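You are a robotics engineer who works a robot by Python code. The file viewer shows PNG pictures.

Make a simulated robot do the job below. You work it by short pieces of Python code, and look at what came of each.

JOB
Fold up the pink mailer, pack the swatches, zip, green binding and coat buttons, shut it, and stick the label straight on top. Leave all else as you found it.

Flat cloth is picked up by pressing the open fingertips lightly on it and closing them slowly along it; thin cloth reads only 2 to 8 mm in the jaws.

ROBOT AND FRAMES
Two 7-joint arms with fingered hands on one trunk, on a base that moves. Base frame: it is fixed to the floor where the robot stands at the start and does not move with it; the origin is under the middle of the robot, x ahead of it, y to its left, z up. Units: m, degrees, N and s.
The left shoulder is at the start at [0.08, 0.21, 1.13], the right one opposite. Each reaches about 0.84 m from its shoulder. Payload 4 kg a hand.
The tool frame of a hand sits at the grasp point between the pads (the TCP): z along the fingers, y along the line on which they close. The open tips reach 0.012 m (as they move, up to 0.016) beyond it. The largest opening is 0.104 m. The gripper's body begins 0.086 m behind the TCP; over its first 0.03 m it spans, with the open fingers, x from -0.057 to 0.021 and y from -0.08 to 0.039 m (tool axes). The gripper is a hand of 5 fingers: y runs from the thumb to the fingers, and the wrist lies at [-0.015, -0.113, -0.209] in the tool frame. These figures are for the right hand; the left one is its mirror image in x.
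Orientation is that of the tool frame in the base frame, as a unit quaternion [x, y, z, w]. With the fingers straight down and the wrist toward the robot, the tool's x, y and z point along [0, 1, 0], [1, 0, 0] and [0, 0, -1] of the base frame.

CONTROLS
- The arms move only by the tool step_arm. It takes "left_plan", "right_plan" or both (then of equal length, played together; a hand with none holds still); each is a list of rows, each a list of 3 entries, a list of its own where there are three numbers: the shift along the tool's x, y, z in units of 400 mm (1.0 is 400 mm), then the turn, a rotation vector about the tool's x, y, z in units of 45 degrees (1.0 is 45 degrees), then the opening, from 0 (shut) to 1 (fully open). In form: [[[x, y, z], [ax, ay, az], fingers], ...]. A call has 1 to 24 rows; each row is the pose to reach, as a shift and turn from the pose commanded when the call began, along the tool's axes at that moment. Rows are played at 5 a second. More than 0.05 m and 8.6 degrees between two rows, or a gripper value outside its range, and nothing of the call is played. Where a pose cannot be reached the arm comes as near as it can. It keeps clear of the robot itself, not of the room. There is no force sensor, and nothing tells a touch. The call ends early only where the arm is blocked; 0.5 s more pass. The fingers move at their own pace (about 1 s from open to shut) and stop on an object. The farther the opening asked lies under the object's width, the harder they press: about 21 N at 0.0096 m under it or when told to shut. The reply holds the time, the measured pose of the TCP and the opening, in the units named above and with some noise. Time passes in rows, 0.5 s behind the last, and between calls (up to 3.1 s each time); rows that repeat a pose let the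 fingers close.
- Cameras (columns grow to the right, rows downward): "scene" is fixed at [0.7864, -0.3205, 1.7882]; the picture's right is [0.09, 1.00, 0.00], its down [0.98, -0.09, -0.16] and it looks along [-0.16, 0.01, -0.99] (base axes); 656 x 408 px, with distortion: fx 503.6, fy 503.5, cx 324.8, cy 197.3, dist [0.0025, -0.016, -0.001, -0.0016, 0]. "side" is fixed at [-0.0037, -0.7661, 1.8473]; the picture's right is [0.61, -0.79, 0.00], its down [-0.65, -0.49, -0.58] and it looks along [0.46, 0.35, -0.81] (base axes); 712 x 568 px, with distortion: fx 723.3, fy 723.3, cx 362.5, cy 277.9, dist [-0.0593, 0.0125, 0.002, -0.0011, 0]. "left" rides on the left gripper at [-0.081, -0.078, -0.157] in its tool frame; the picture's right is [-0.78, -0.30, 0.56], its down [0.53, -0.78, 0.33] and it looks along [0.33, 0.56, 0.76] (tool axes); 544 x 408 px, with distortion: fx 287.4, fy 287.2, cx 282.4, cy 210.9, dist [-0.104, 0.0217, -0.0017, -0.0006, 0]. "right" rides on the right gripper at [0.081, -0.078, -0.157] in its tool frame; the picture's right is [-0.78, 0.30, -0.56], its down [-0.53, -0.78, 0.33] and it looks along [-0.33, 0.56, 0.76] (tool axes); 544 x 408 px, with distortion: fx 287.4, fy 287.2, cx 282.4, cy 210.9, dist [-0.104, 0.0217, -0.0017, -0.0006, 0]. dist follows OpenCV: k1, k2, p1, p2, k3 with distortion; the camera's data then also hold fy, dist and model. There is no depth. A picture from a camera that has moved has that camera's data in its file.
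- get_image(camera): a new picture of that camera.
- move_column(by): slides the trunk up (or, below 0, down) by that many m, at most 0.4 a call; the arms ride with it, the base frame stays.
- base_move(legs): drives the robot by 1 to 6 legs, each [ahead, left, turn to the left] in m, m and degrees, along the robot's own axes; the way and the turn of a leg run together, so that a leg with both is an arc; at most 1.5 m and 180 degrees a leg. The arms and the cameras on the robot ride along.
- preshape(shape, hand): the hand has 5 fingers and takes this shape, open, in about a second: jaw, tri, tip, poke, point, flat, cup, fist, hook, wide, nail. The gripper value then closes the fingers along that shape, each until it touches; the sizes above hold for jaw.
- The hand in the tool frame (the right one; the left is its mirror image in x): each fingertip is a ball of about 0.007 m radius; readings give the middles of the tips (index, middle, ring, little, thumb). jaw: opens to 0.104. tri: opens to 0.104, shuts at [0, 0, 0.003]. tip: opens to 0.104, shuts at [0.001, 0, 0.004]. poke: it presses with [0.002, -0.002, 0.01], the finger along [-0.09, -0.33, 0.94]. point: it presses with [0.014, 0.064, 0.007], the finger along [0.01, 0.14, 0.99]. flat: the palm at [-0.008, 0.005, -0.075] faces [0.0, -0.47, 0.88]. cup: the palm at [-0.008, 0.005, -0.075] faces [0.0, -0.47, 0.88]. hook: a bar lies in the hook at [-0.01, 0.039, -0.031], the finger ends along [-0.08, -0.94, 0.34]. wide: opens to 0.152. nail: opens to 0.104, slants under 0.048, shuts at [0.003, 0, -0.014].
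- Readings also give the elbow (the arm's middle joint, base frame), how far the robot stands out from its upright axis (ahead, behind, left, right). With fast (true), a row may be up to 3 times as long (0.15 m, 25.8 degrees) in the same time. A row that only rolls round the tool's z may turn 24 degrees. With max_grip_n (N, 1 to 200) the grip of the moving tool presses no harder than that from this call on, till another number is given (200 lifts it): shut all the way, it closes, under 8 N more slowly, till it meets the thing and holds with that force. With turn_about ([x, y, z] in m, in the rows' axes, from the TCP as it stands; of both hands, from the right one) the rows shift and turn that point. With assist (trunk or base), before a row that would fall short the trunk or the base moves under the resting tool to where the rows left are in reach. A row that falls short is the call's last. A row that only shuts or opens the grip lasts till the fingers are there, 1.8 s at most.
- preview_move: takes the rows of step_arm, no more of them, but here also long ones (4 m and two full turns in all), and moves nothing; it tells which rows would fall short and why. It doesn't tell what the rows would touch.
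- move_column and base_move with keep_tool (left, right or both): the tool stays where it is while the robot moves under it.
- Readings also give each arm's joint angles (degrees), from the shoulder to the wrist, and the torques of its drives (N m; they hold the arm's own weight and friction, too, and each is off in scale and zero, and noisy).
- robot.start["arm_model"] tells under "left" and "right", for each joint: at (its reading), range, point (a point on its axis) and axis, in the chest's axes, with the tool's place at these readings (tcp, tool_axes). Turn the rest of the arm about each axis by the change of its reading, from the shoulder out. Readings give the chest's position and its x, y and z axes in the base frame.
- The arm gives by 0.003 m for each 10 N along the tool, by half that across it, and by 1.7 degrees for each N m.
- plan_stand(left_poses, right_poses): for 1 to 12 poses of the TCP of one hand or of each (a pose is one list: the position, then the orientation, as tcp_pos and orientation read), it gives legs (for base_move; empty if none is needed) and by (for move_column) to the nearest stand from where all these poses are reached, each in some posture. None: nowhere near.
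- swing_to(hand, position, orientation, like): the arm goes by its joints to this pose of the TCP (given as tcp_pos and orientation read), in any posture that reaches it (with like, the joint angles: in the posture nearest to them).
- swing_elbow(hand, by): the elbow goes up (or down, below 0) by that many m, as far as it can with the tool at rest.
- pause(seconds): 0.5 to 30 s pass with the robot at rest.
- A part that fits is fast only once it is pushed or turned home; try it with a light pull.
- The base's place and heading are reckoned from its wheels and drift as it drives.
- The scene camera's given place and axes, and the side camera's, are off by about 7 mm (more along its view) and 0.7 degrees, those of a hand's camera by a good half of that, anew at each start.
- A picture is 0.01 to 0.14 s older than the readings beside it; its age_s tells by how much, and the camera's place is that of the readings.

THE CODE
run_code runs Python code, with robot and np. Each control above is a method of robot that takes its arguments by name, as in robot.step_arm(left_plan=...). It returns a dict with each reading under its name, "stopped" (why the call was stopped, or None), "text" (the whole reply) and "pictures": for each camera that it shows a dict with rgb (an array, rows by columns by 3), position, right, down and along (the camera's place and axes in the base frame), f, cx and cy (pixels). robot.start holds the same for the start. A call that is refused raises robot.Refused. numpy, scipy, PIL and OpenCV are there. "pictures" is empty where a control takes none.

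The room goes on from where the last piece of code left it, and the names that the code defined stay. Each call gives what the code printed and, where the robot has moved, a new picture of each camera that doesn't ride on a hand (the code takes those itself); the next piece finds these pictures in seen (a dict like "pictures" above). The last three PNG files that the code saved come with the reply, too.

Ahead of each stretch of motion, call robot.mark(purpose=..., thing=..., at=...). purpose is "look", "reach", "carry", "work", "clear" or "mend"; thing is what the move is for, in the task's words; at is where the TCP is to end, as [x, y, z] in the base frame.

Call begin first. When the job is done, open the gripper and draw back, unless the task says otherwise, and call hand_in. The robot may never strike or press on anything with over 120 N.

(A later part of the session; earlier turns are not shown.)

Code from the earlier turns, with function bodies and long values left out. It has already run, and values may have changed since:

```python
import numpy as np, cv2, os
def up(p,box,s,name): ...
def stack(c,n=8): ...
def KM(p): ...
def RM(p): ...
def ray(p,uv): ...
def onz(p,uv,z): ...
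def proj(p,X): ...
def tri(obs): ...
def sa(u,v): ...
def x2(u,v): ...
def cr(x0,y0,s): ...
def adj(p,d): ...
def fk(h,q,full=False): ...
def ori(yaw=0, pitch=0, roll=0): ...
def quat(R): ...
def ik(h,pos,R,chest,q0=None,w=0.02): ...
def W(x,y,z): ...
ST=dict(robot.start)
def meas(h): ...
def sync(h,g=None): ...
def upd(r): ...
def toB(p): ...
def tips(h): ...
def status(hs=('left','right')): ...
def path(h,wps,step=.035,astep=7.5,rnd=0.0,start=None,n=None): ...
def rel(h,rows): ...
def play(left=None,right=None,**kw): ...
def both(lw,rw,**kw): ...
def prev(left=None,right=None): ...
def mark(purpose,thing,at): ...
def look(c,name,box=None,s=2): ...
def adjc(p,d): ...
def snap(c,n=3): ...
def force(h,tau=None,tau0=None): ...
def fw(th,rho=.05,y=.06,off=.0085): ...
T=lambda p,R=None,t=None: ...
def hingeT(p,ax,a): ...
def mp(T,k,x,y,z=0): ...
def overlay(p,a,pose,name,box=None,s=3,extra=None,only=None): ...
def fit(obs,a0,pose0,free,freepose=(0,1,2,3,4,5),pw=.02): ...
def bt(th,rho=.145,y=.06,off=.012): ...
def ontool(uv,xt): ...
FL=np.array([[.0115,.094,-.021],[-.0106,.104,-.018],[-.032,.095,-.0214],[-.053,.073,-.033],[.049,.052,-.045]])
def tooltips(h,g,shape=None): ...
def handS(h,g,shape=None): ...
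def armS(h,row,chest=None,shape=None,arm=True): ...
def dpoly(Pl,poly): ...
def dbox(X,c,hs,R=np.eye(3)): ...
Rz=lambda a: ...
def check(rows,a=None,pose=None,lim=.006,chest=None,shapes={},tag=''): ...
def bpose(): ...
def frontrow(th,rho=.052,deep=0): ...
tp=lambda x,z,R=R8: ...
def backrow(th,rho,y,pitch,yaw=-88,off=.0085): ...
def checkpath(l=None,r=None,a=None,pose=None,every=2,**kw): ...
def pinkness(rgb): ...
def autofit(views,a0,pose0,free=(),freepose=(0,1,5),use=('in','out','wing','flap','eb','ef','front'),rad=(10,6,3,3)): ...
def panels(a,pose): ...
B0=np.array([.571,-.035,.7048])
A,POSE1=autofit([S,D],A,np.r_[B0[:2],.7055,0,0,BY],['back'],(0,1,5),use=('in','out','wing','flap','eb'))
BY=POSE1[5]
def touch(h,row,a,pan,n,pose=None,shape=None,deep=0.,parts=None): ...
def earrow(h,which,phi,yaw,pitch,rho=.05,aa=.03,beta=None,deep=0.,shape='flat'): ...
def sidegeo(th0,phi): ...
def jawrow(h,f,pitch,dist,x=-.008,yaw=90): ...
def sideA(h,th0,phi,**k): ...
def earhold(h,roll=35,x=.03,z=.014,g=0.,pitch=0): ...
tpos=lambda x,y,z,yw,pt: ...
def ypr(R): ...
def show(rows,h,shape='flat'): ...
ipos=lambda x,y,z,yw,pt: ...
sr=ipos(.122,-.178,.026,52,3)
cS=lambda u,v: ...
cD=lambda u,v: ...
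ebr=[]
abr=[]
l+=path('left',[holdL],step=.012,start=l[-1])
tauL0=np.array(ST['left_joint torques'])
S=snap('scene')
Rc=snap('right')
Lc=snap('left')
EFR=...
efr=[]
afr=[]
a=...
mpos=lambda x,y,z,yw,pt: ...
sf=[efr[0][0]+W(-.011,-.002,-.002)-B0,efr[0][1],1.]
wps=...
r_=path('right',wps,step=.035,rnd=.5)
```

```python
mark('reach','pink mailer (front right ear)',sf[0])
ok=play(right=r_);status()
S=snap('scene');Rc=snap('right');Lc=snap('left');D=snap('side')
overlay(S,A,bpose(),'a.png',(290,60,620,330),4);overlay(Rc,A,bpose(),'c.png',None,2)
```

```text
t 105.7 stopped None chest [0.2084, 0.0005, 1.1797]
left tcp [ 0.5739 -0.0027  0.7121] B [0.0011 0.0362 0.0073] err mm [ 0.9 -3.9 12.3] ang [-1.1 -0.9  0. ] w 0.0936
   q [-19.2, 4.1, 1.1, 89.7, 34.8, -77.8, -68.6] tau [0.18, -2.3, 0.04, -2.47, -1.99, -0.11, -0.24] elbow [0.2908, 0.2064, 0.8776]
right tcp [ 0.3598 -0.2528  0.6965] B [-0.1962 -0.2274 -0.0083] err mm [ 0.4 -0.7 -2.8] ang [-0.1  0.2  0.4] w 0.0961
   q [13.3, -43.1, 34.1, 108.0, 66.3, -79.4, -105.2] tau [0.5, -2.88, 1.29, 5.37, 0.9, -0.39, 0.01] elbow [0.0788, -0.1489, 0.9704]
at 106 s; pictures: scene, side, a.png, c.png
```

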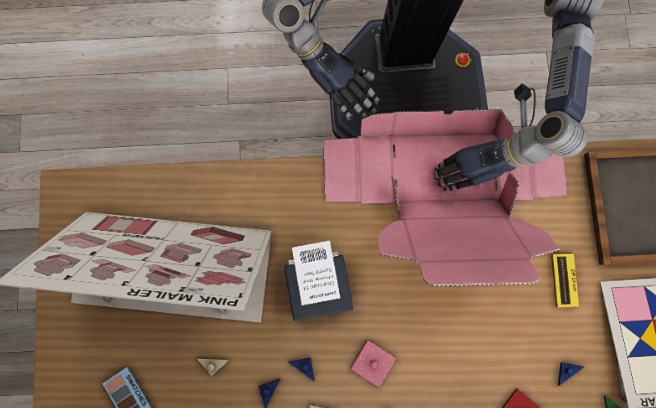

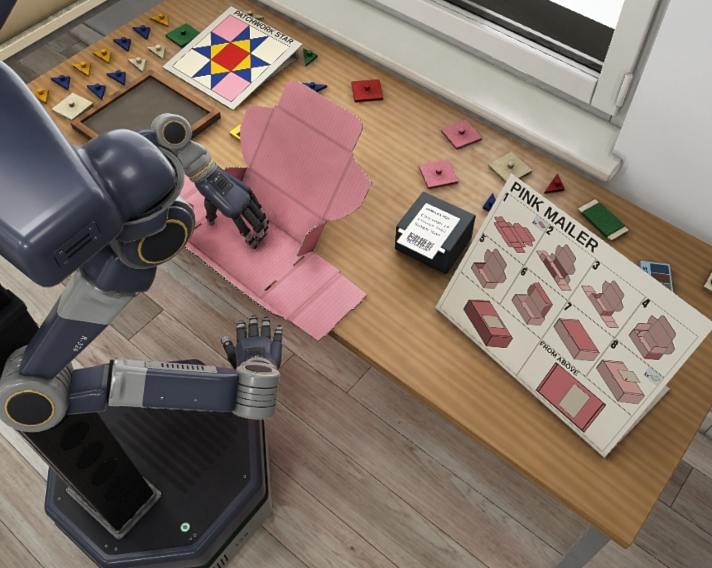

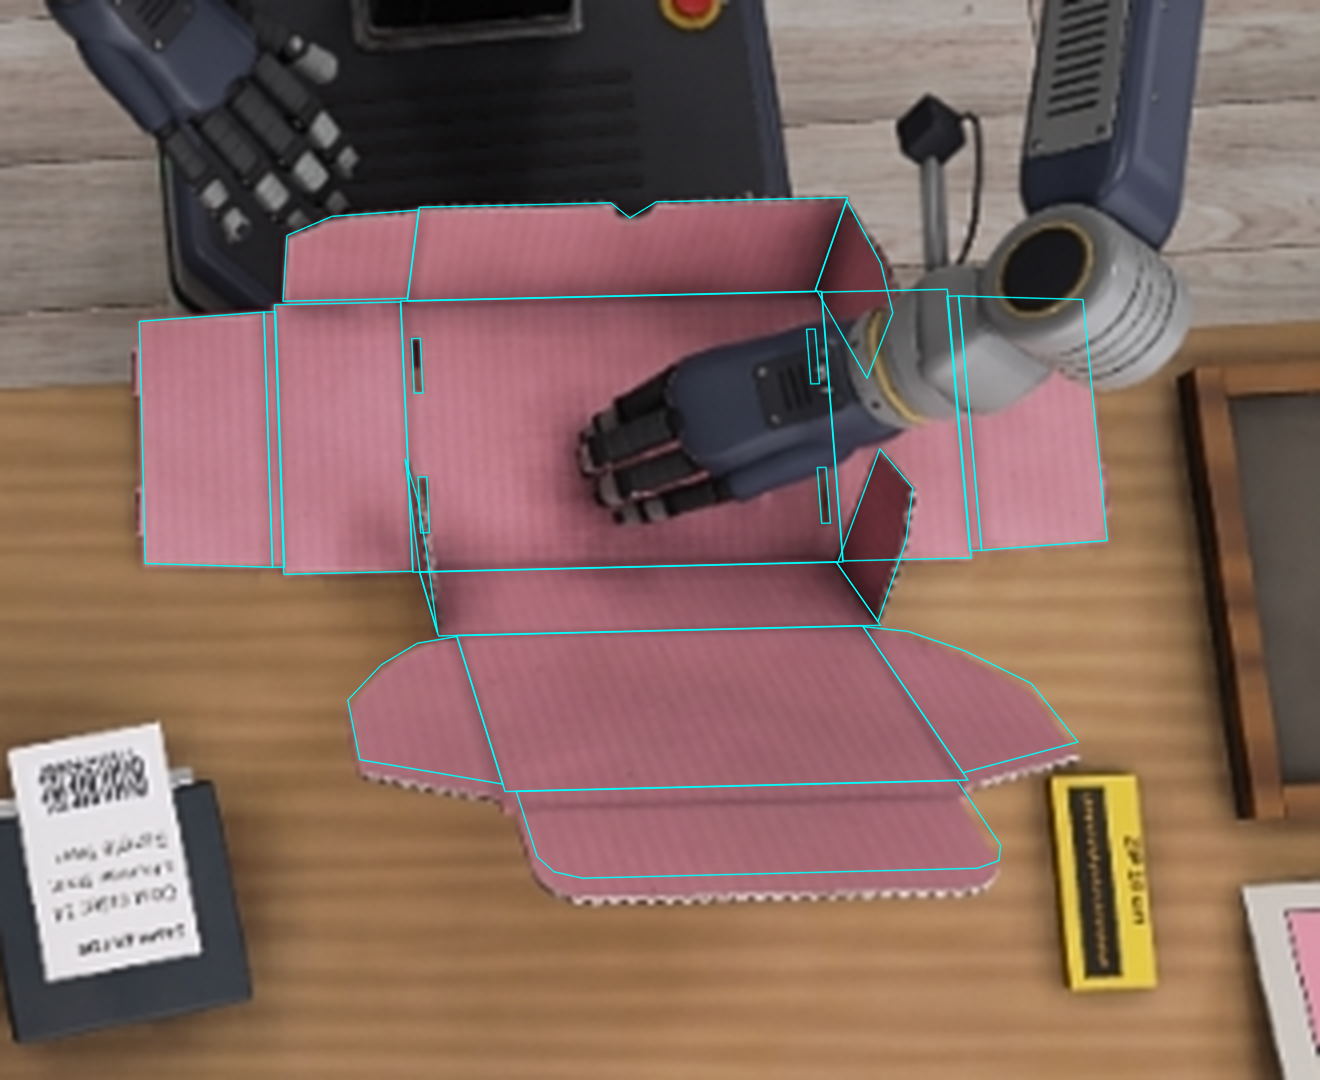

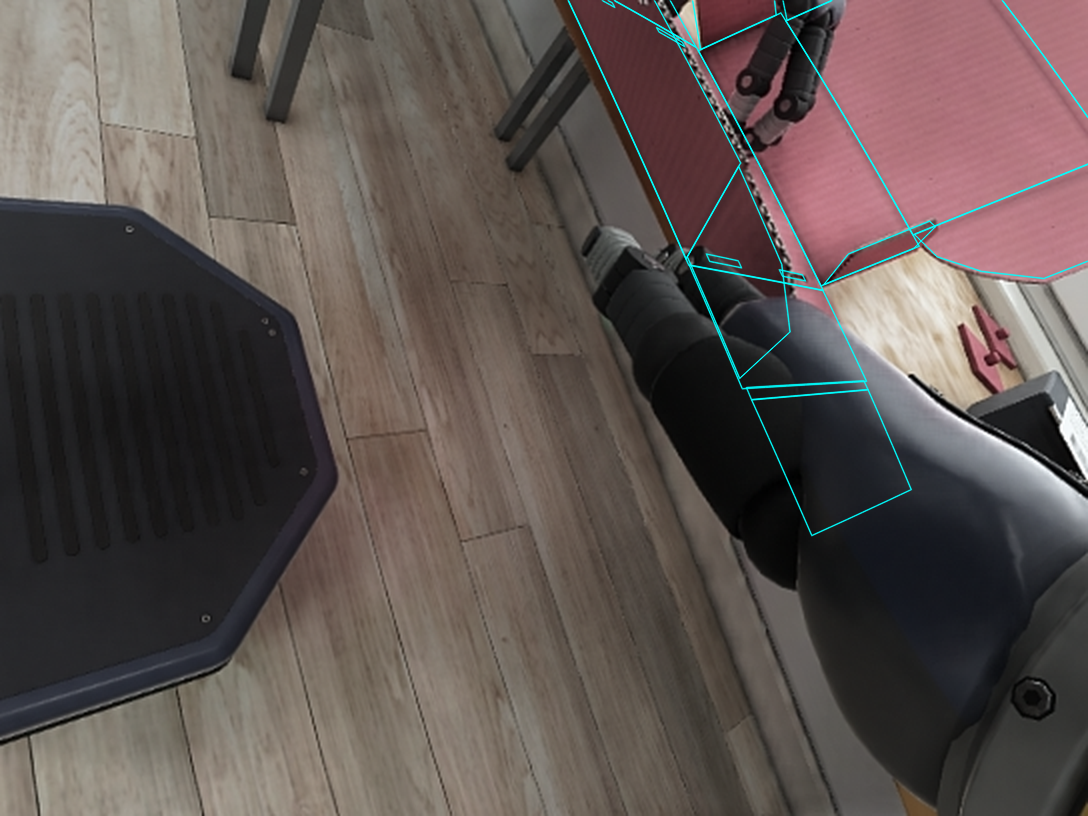

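```python
A['ebR']=84;A['back']=52;A['front']=62
EFR=[(0,-50,5,.04,66,.038),(25,-55,5,.042,70,.034),(50,-62,3,.044,71,.03),(75,-70,0,.044,70,.028),(100,-78,0,.042,66,.028),(125,-85,0,.04,62,.028),(160,-88,0,.036,57,.028)]
efr=[];afr=[]
for phi,yw,pt,rho,beta,aa in EFR:
    row,a=earrow('right','ef',phi,yw,pt,rho,aa,beta);efr.append(row);afr.append(a)
r_=path('right',efr,step=.018,astep=6,rnd=.5);print(len(r_));prev(right=r_)
mark('work','pink mailer (front right ear)',efr[-1][0])
ok=play(right=r_);status()
print([toB(t).round(4) for t in tips('right')])
S=snap('scene');Rc=snap('right');Lc=snap('left')
a=afr[-1]
overlay(S,a,bpose(),'a.png',(290,60,620,330),4);overlay(Rc,a,bpose(),'c.png',None,2);overlay(Lc,a,bpose(),'b.png',None,2)
```

```text
10
right every row is in reach
right fingertips at the last pose, as now bent (base frame): [[0.48, -0.128, 0.752], [0.502, -0.12, 0.746], [0.524, -0.13, 0.751], [0.543, -0.157, 0.76], [0.446, -0.164, 0.774]]
t 108.2 stopped None chest [0.2089, 0.0002, 1.1798]
left tcp [ 0.574  -0.0027  0.7121] B [0.0012 0.0362 0.0073] err mm [ 1.  -3.9 12.3] ang [-1.  -0.9  0. ] w 0.0922
   q [-19.2, 4.1, 1.1, 89.7, 34.7, -77.9, -68.5] tau [-0.01, -1.77, -0.03, -2.49, -2.18, -0.06, -0.24] elbow [0.2908, 0.2064, 0.8776]
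right tcp [ 0.4817 -0.2242  0.7257] B [-0.0764 -0.1909  0.0209] err mm [ 1.  -0.2 -2.8] ang [ 0.5 -0.1  0.5] w 0.0961
   q [-16.6, -11.1, 42.6, 103.2, 44.1, -105.8, -102.8] tau [0.42, 0.84, 0.08, 5.52, 0.86, -0.43, 0.02] elbow [0.2168, -0.2164, 0.8865]
[array([-0.0848, -0.0951,  0.0469]), array([-0.064 , -0.0842,  0.0417]), array([-0.0417, -0.0941,  0.0453]), array([-0.0204, -0.1202,  0.0544]), array([-0.1165, -0.1329,  0.0681])]
at 108 s; pictures: scene, side, a.png, c.png, b.png
```

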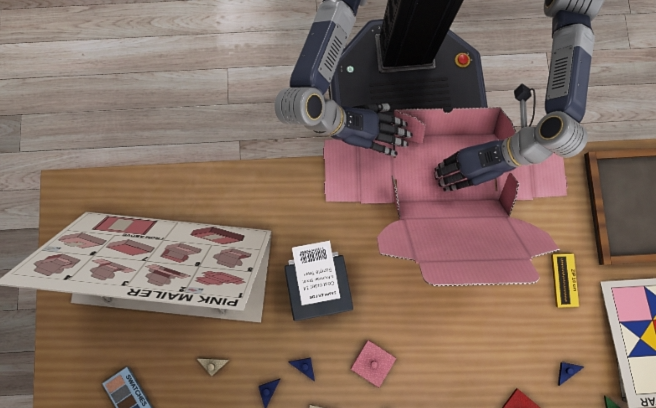

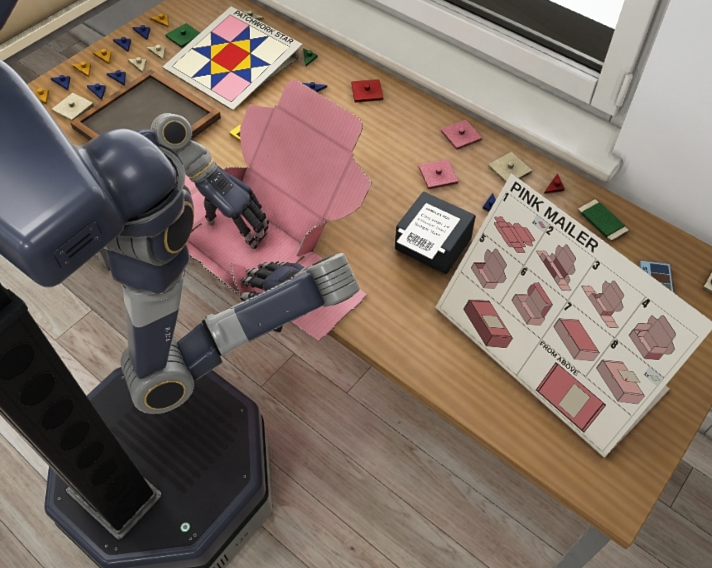

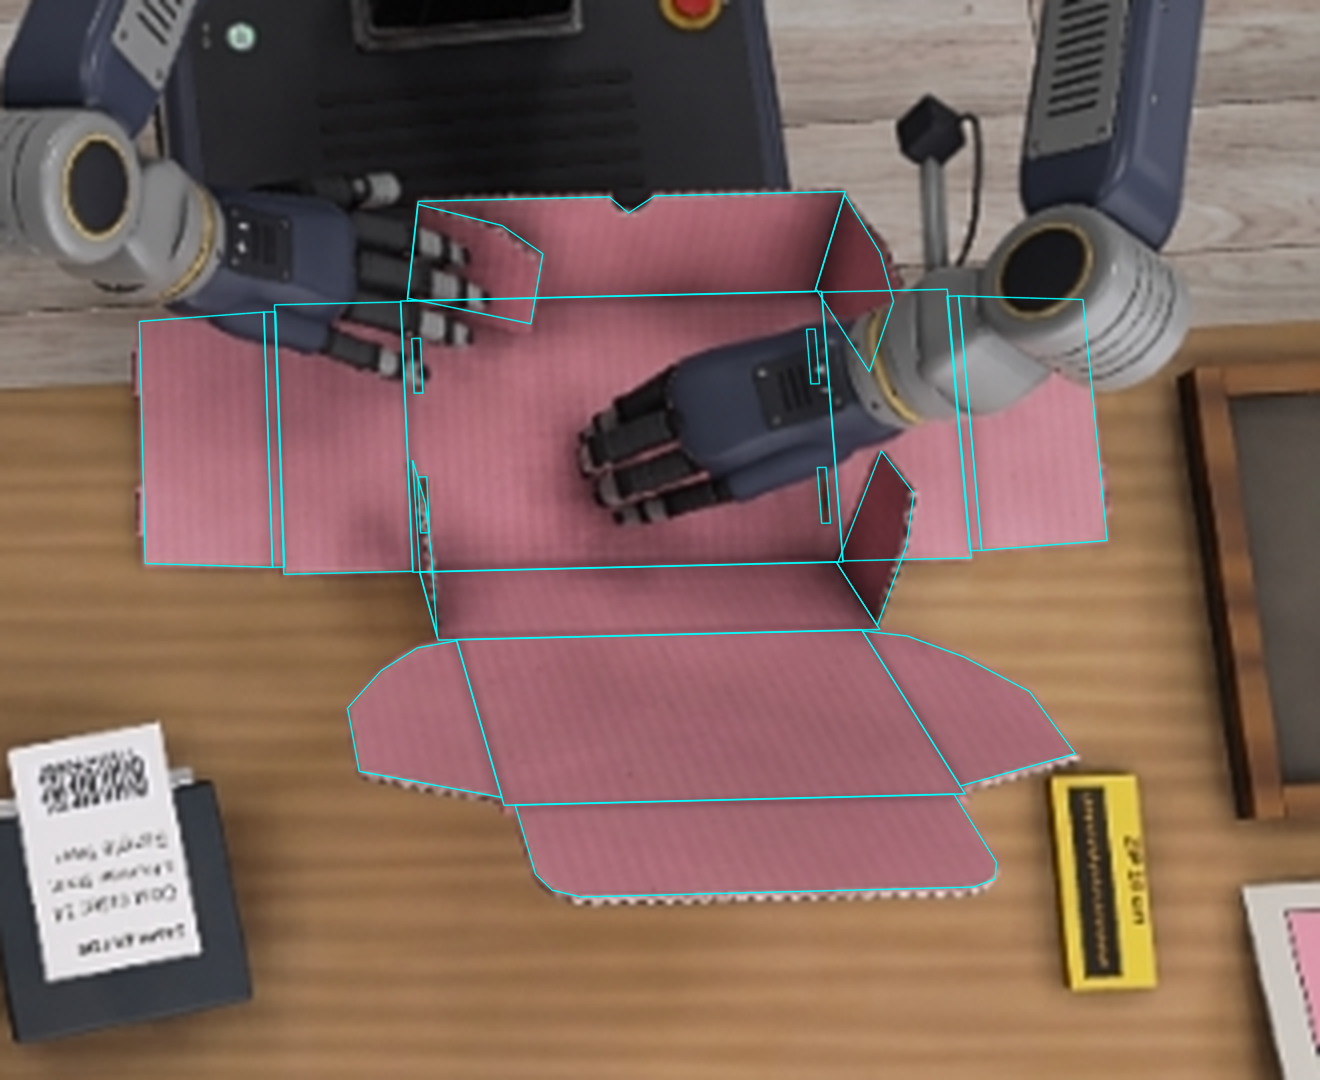

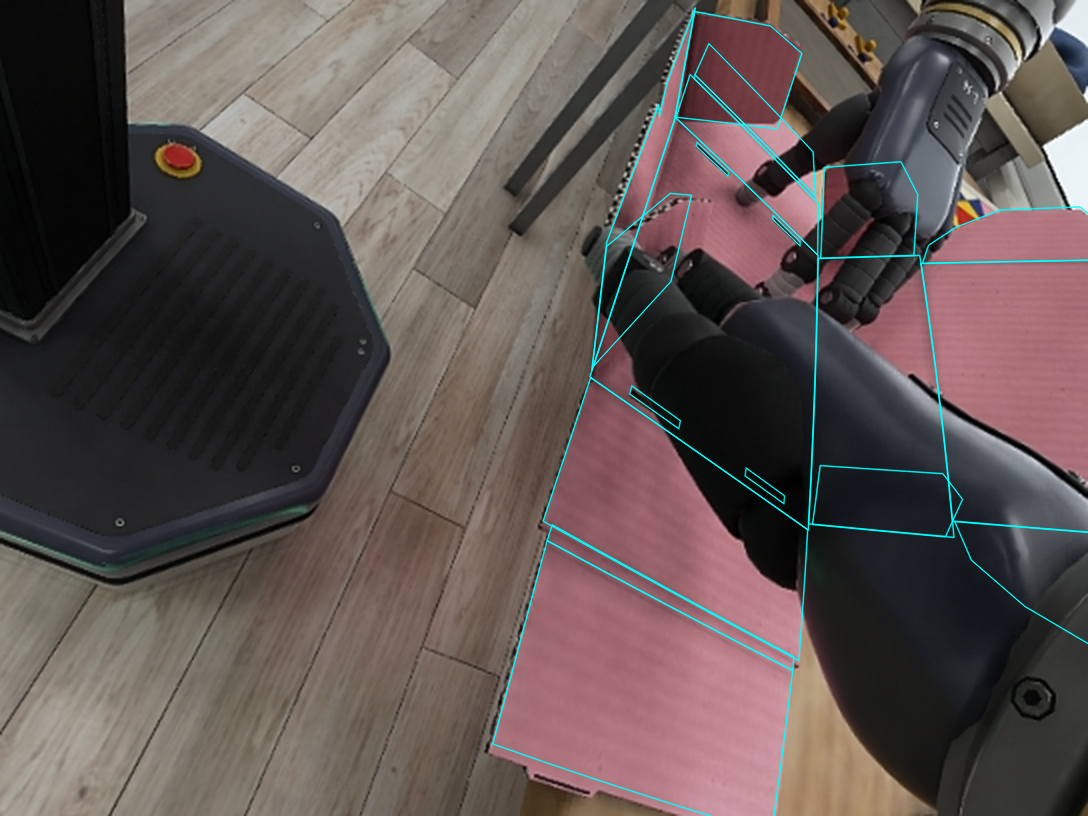

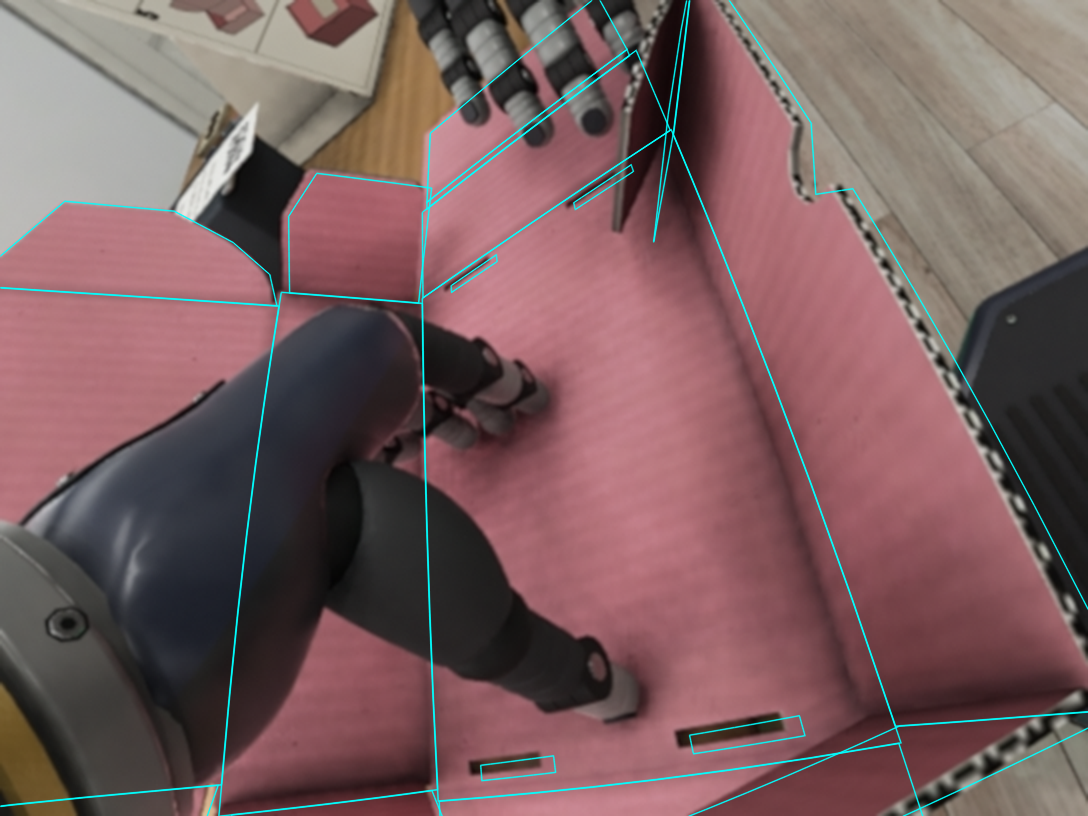

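```python
A['efR']=81;A['front']=59
def withside(k,th,phi,a=None):
    a=dict(a or A);a['out'+k]=th;a['rib'+k]=phi/2;a['in'+k]=phi/2;return a
def sp(th,phi,r=None,s=None,o=.010):
    f=sidegeo(th,phi);q=f[1](r,o) if r is not None else f[0](s,o);return q
app=[efr[5],efr[4],efr[3],mpos(-.058,-.20,.046,62,8),mpos(-.072,-.272,.032,54,20),mpos(-.080,-.286,-.004,50,25),mpos(-.072,-.274,-.016,50,25),mpos(-.057,-.247,-.016,50,25)]
r1=path('right',app,step=.032,rnd=.4);print(len(r1))
for i,row in enumerate(r1): check({'right':row},A,bpose(),lim=.010,tag=i)
LIFT=[(10,8,.052,None,-.057,50,25),(25,20,.052,None,-.05,55,24),(42,35,.052,None,-.035,62,22),(57,50,.048,None,-.02,68,18),(68,45,.018,None,-.01,70,14),(80,22,None,.06,-.003,70,10),(100,22,None,.052,0,70,5),(122,22,None,.05,0,70,0)]
lf=[];al=[]
for th,ph,r,s,x,yw,pt in LIFT:
    q=sp(th,ph,r,s);row=mpos(x,-q[0],q[1],yw,pt);a=withside('R',th,ph)
    if th>85:
        for e,w in(('ebR','back'),('efR','front')): a[e]=90+np.degrees(np.arctan2(np.sin(np.radians(th-90)),np.cos(np.radians(th-90))*np.cos(np.radians(a[w]))))
    lf.append(row);al.append(a);print(q,end=' ');check({'right':row,'left':meas('left')+(.9,)},a,bpose(),lim=.010,tag=th)
```

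```text
10
0 r/efR:middle-6,indexTip-5,ringTip-5,ring-3
1 r/efR:middleTip-7,indexTip-0,middle+3,ringTip+5
2 
3 
4 
5 
6 
7 
8 r/inR:middleTip+8
9 r/inR:middle+3,middleTip+6,ringTip+8
[0.2443 0.0202] 10 r/inR:middle+0,middleTip+0,indexTip+6,ringTip+8 | l/table:thumbTip-0,middleTip+0,indexTip+1,ringTip+4 | l/base:thumbTip-3,middleTip-3,indexTip-2,ringTip+2 | hands middleTip-index 221
[0.2292 0.0628] 25 r/inR:indexTip-0,middleTip+0,middle+5,index+8 | l/table:thumbTip-0,middleTip+0,indexTip+1,ringTip+4 | l/base:thumbTip-3,middleTip-3,indexTip-2,ringTip+2 | hands middleTip-middle 208
[0.1934 0.1005] 42 right IK [ -15.   -9.   75.   92.   64. -114. -106.] 0.0 0.0 | r/inR:indexTip-1,middleTip+0,index+9 | l/table:thumbTip-0,middleTip+0,indexTip+1,ringTip+4 | l/base:thumbTip-3,middleTip-3,indexTip-2,ringTip+2 | hands middleTip-middle 177
[0.1513 0.1136] 57 right IK [ -11.   -6.   62.   99.   60. -114. -100.] 0.0 0.0 | r/inR:middleTip+0,indexTip+1 | l/table:thumbTip-0,middleTip+0,indexTip+1,ringTip+4 | l/base:thumbTip-3,middleTip-3,indexTip-2,ringTip+2 | hands middleTip-middle 138
[0.1452 0.0914] 68 right IK [  -6.   -3.   55.   97.   52. -113. -102.] 0.0 0.0 | r/inR:middleTip+0,indexTip+2 | l/table:thumbTip-0,middleTip+0,indexTip+1,ringTip+4 | l/base:thumbTip-3,middleTip-3,indexTip-2,ringTip+2 | hands middleTip-middle 123
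[0.1373 0.0574] 80 r/efR:indexTip+6 | r/outR:middleTip+0,indexTip+2 | r/ribR:middleTip+5,indexTip+5 | l/table:thumbTip-0,middleTip+0,indexTip+1,ringTip+4 | l/base:thumbTip-3,middleTip-3,indexTip-2,ringTip+2 | hands middleTip-middle 106
[0.1178 0.0529] 100 r/outR:middleTip+0,indexTip+3 | l/table:thumbTip-0,middleTip+0,indexTip+1,ringTip+4 | l/base:thumbTip-3,middleTip-3,indexTip-2,ringTip+2 | hands middleTip-middle 86
[0.099  0.0477] 122 r/outR:middleTip+0,indexTip+3 | l/table:thumbTip-0,middleTip+0,indexTip+1,ringTip+4 | l/base:thumbTip-3,middleTip-3,indexTip-2,ringTip+2 | hands middleTip-middle 68
at 108 s; pictures: none, as the robot has not moved
```

```python
LIFT=[(10,8,.052,None,-.057,50,24),(25,20,.052,None,-.05,52,19),(42,35,.052,None,-.035,56,12),(57,50,.048,None,-.02,60,7),(68,45,.018,None,-.008,64,5),(80,22,None,.06,-.001,67,3),(100,22,None,.052,.002,68,2),(122,22,None,.05,.002,68,0)]
lf=[];al=[]
for th,ph,r,s,x,yw,pt in LIFT:
    q=sp(th,ph,r,s);row=mpos(x,-q[0],q[1],yw,pt);a=withside('R',th,ph)
    if th>85:
        for e,w in(('ebR','back'),('efR','front')): a[e]=90+np.degrees(np.arctan2(np.sin(np.radians(th-90)),np.cos(np.radians(th-90))*np.cos(np.radians(a[w]))))
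    lf.append(row);al.append(a);check({'right':row},a,bpose(),lim=.010,tag=th)
r2=path('right',lf,step=.02,astep=6,rnd=.5,start=r1[-1]);print(len(r2));prev(right=r1+r2)
mark('reach','pink mailer (right side wall)',r1[-1][0])
ok=play(right=r1);status()
print([toB(t).round(4) for t in tips('right')])
S=snap('scene');Rc=snap('right');D=snap('side')
overlay(S,A,bpose(),'a.png',(290,60,620,330),4);overlay(Rc,A,bpose(),'c.png',None,2)
```

```text
10 r/inR:middle-0,middleTip+0,indexTip+6,ringTip+8
25 r/inR:indexTip-1,middleTip+0,middle+4,index+7
42 r/inR:indexTip-4,middleTip+0,index+4,middle+8
57 r/inR:indexTip-1,middleTip+0,index+10
68 r/inR:middleTip+0,indexTip+1
80 r/efR:indexTip+6 | r/outR:middleTip+0,indexTip+0,index+8,middle+9 | r/ribR:indexTip+3,middleTip+5,index+9,middle+9 | r/inR:indexTip+9
100 r/outR:middleTip+0,indexTip+2
122 r/outR:middleTip+0,indexTip+3
15
right every row is in reach
right fingertips at the last pose, as now bent (base frame): [[0.544, -0.136, 0.758], [0.567, -0.135, 0.753], [0.583, -0.153, 0.757], [0.592, -0.184, 0.765], [0.5, -0.158, 0.78]]
t 110.8 stopped None chest [0.2072, -0.0006, 1.1786]
left tcp [ 0.574  -0.0028  0.7121] B [0.0012 0.0361 0.0073] err mm [ 1.  -4.  12.3] ang [-1.  -0.9 -0.1] w 0.0926
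   q [-19.2, 4.1, 1.1, 89.8, 34.7, -77.9, -68.5] tau [0.2, -2.22, 0.04, -2.81, -1.92, -0.01, -0.23] elbow [0.2889, 0.2082, 0.8794]
right tcp [ 0.4327 -0.3387  0.6254] B [-0.1179 -0.3083 -0.0794] err mm [ 2.8 -2.  -3.1] ang [0.3 0.  0.2] w 0.0001
   q [-30.8, -17.4, 88.2, 60.6, 74.1, -95.3, -126.0] tau [0.0, -2.35, 2.37, 4.37, 0.98, -0.77, 0.13] elbow [0.2001, -0.2406, 0.8899]
[array([-0.0774, -0.2421, -0.0169]), array([-0.0537, -0.2466, -0.0159]), array([-0.0427, -0.2687, -0.0165]), array([-0.043 , -0.3035, -0.0191]), array([-0.1291, -0.2574, -0.0125])]
at 111 s; pictures: scene, side, a.png, c.png
```

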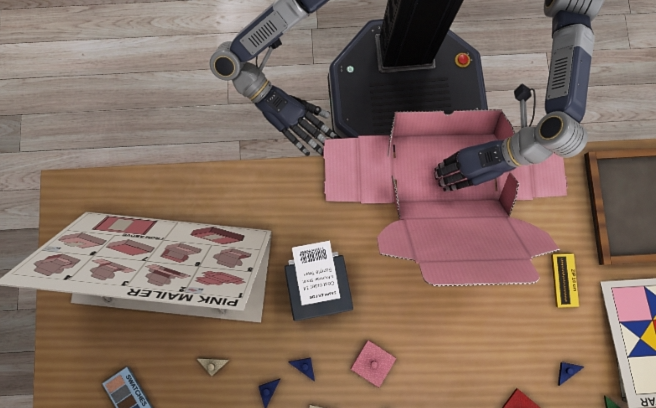

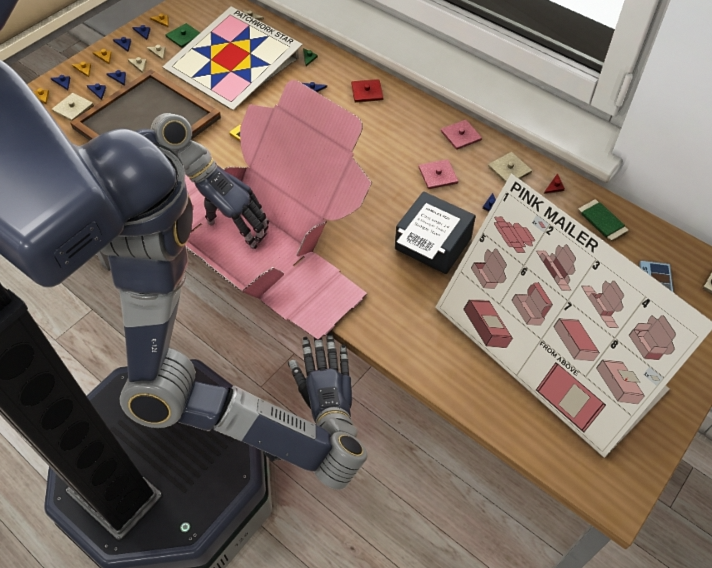

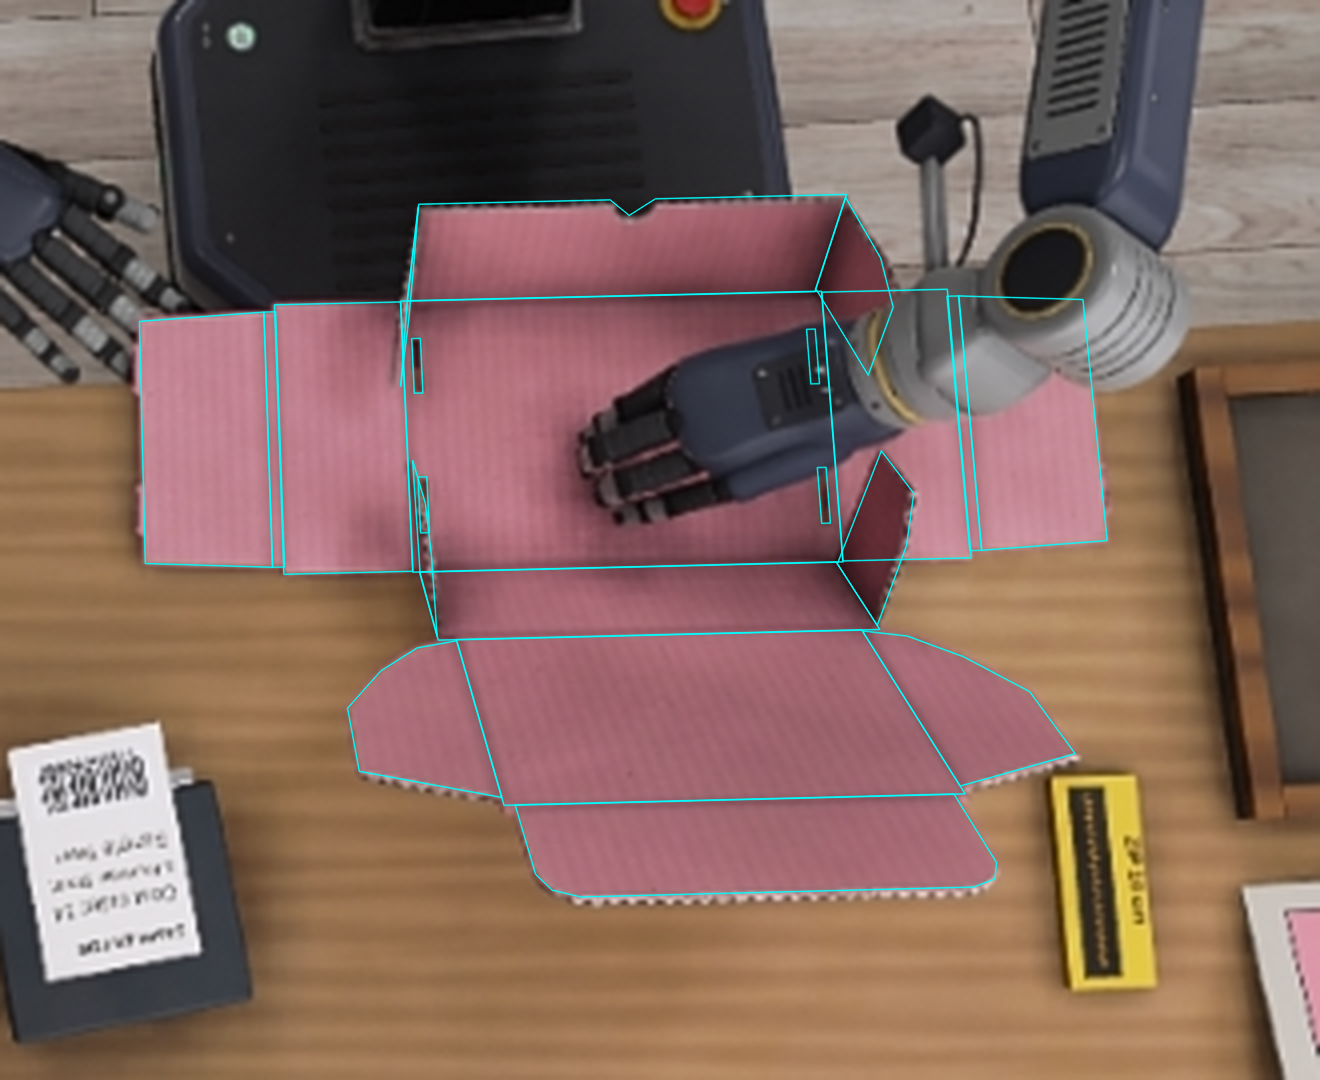

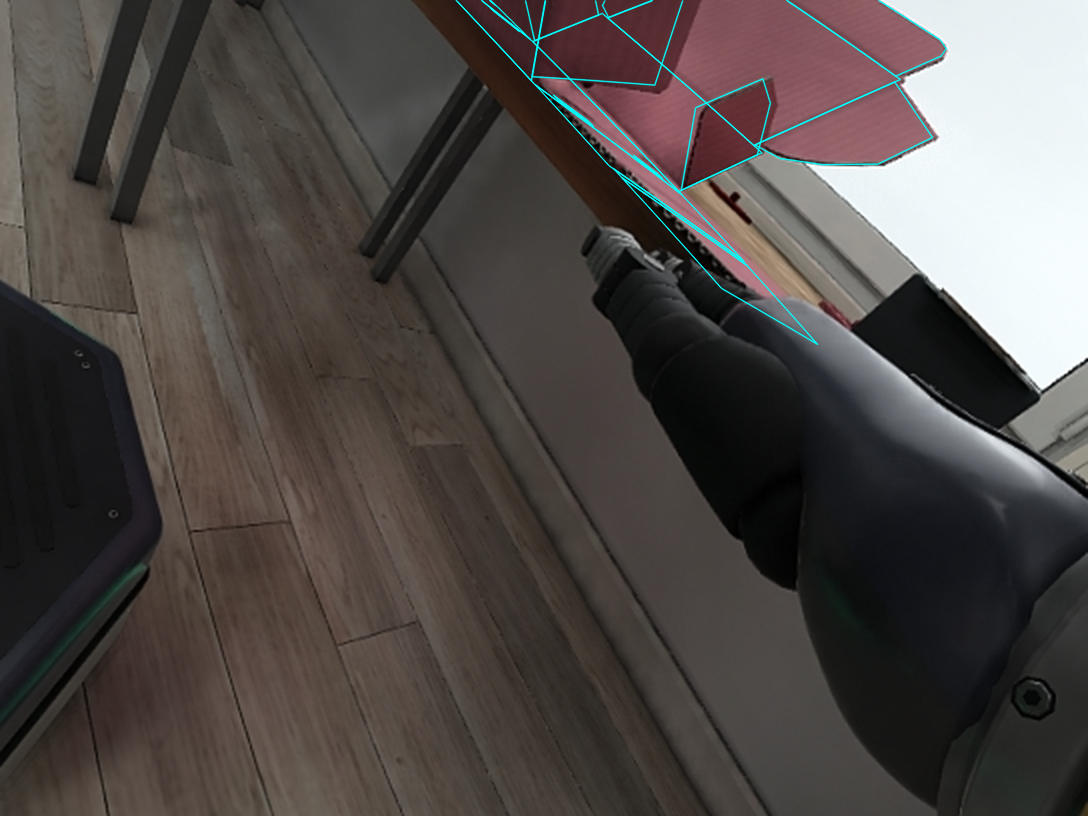

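```python
r2=path('right',lf[:7],step=.02,astep=6,rnd=.5);print(len(r2))
mark('work','pink mailer (right side wall)',lf[-1][0])
ok=play(right=r2);status()
print([toB(t).round(4) for t in tips('right')])
S=snap('scene');Rc=snap('right');D=snap('side');Lc=snap('left')
a=al[6]
overlay(S,a,bpose(),'a.png',(290,60,620,330),4);overlay(Rc,a,bpose(),'c.png',None,2);overlay(Lc,a,bpose(),'b.png',None,2)
```

```text
14
t 114.2 stopped None chest [0.2071, -0.0009, 1.1803]
left tcp [ 0.574  -0.0029  0.712 ] B [0.0012 0.036  0.0072] err mm [ 1.  -4.1 12.2] ang [-1.1 -1.  -0.1] w 0.0926
   q [-19.2, 4.1, 1.2, 89.5, 34.8, -77.6, -68.7] tau [-0.28, -1.97, -0.26, -2.78, -2.17, -0.42, -0.15] elbow [0.291, 0.2102, 0.8793]
right tcp [ 0.5102 -0.2433  0.7364] B [-0.0468 -0.2081  0.0316] err mm [-0.1  1.6  0.3] ang [ 1.8 -0.9  1.1] w 0.0001
   q [-24.2, -13.1, 54.0, 103.1, 51.7, -96.3, -89.3] tau [0.0, 0.27, 1.74, 3.43, -0.48, 0.74, 0.12] elbow [0.2088, -0.2319, 0.8917]
[array([-0.0254, -0.1096,  0.0716]), array([-0.0001, -0.1148,  0.0583]), array([ 0.0175, -0.1299,  0.062 ]), array([ 0.0287, -0.1614,  0.0701]), array([-0.0664, -0.1429,  0.0822])]
at 114 s; pictures: scene, side, a.png, c.png, b.png
```

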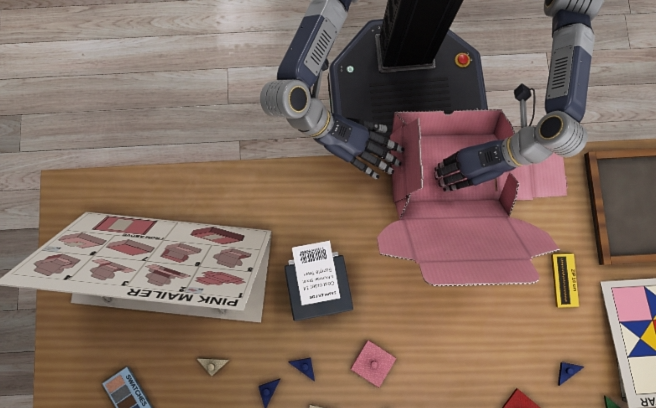

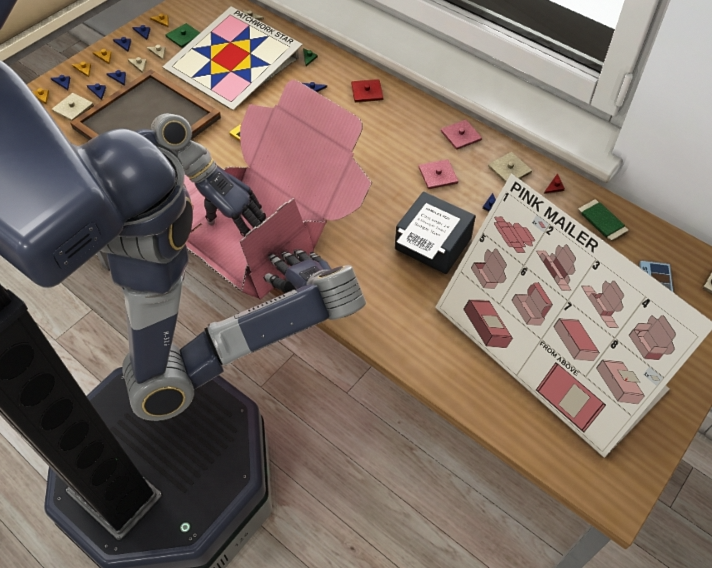

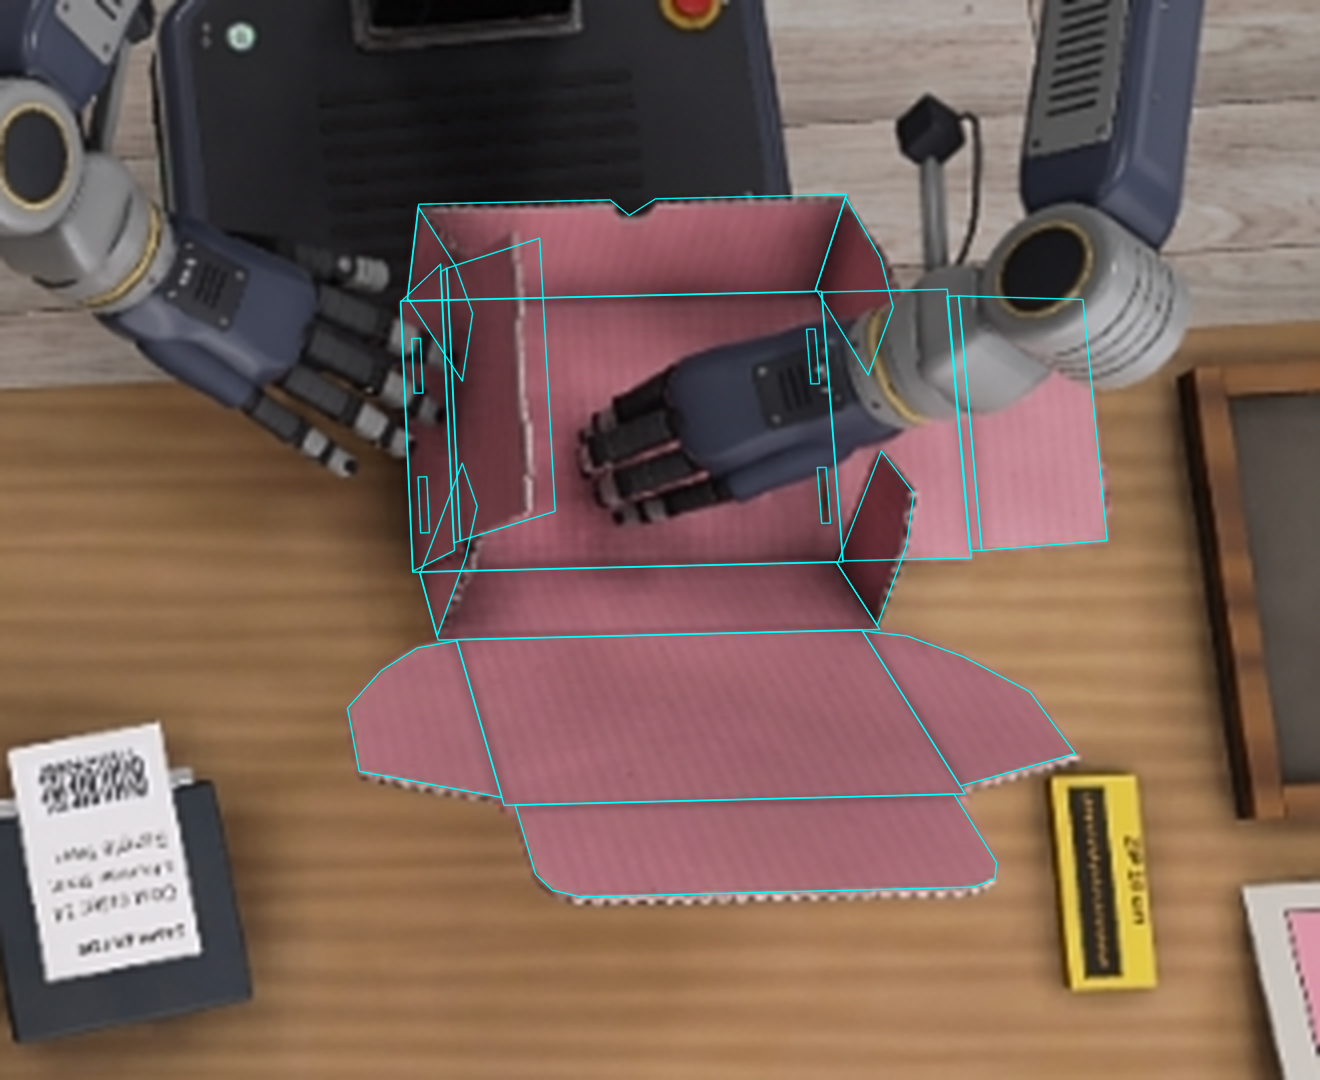

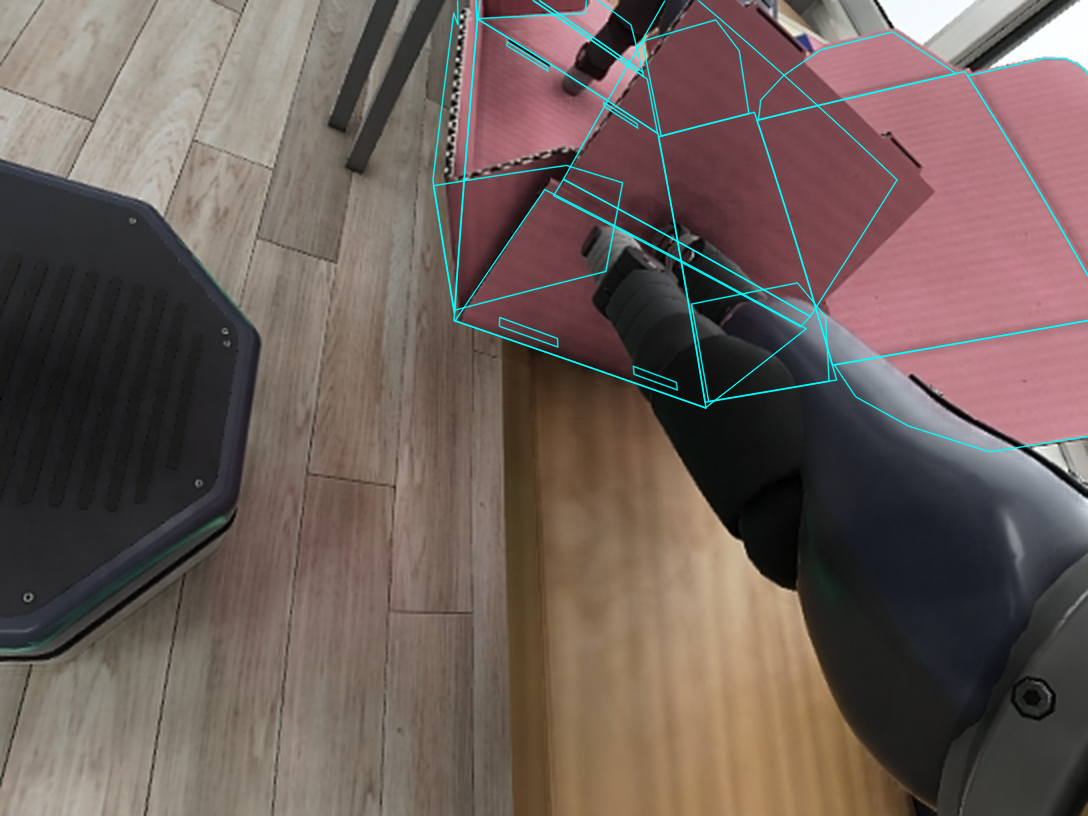

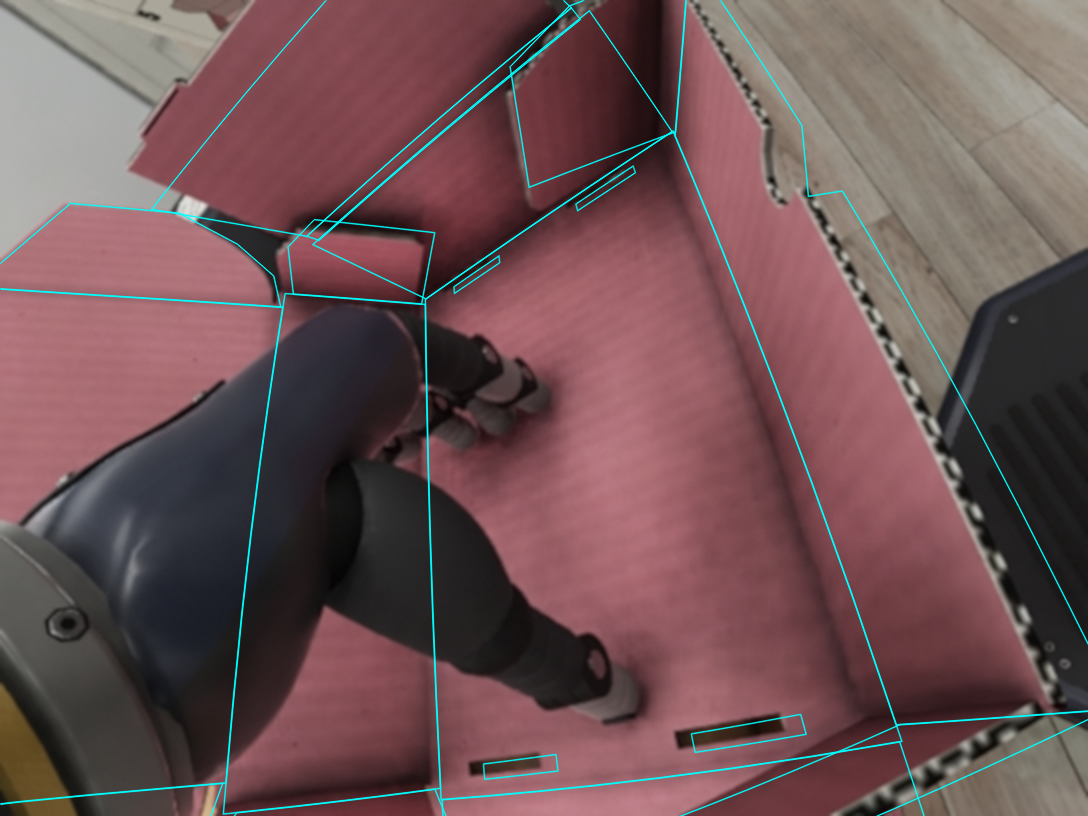

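```python
e=mpos(.002,-.094,.051,68,0)
r2=path('right',[e],step=.01,astep=6)
mark('work','pink mailer (right side wall)',e[0])
ok=play(right=r2);status()
print([toB(t).round(4) for t in tips('right')])
S=snap('scene');Rc=snap('right');D=snap('side');Lc=snap('left')
a=withside('R',122,9,al[7])
overlay(S,a,bpose(),'a.png',(290,60,620,330),4);overlay(Rc,a,bpose(),'c.png',None,2);overlay(Lc,a,bpose(),'b.png',None,2)
```

```text
t 115.3 stopped None chest [0.2077, -0.0024, 1.18]
left tcp [ 0.5741 -0.0031  0.712 ] B [0.0013 0.0358 0.0072] err mm [ 1.1 -4.3 12.2] ang [-1.1 -1.  -0.1] w 0.0925
   q [-19.1, 4.0, 1.2, 89.6, 34.9, -77.6, -68.8] tau [-0.55, -1.54, -0.51, -2.63, -1.91, -0.34, -0.16] elbow [0.2919, 0.2067, 0.8769]
right tcp [ 0.5124 -0.2248  0.7359] B [-0.0458 -0.1895  0.0311] err mm [ 0.8 -3.1 -1.9] ang [ 1.4 -0.8  0.2] w 0.0959
   q [-24.7, -15.9, 47.4, 106.2, 49.9, -91.0, -82.9] tau [-1.78, 1.48, -2.88, 5.13, 1.3, 0.09, 0.13] elbow [0.1965, -0.2368, 0.8956]
[array([-0.0212, -0.1003,  0.0541]), array([ 0.0028, -0.0965,  0.0533]), array([ 0.0202, -0.1112,  0.0574]), array([ 0.0316, -0.1417,  0.0678]), array([-0.0636, -0.122 ,  0.0794])]
at 115 s; pictures: scene, side, a.png, c.png, b.png
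```

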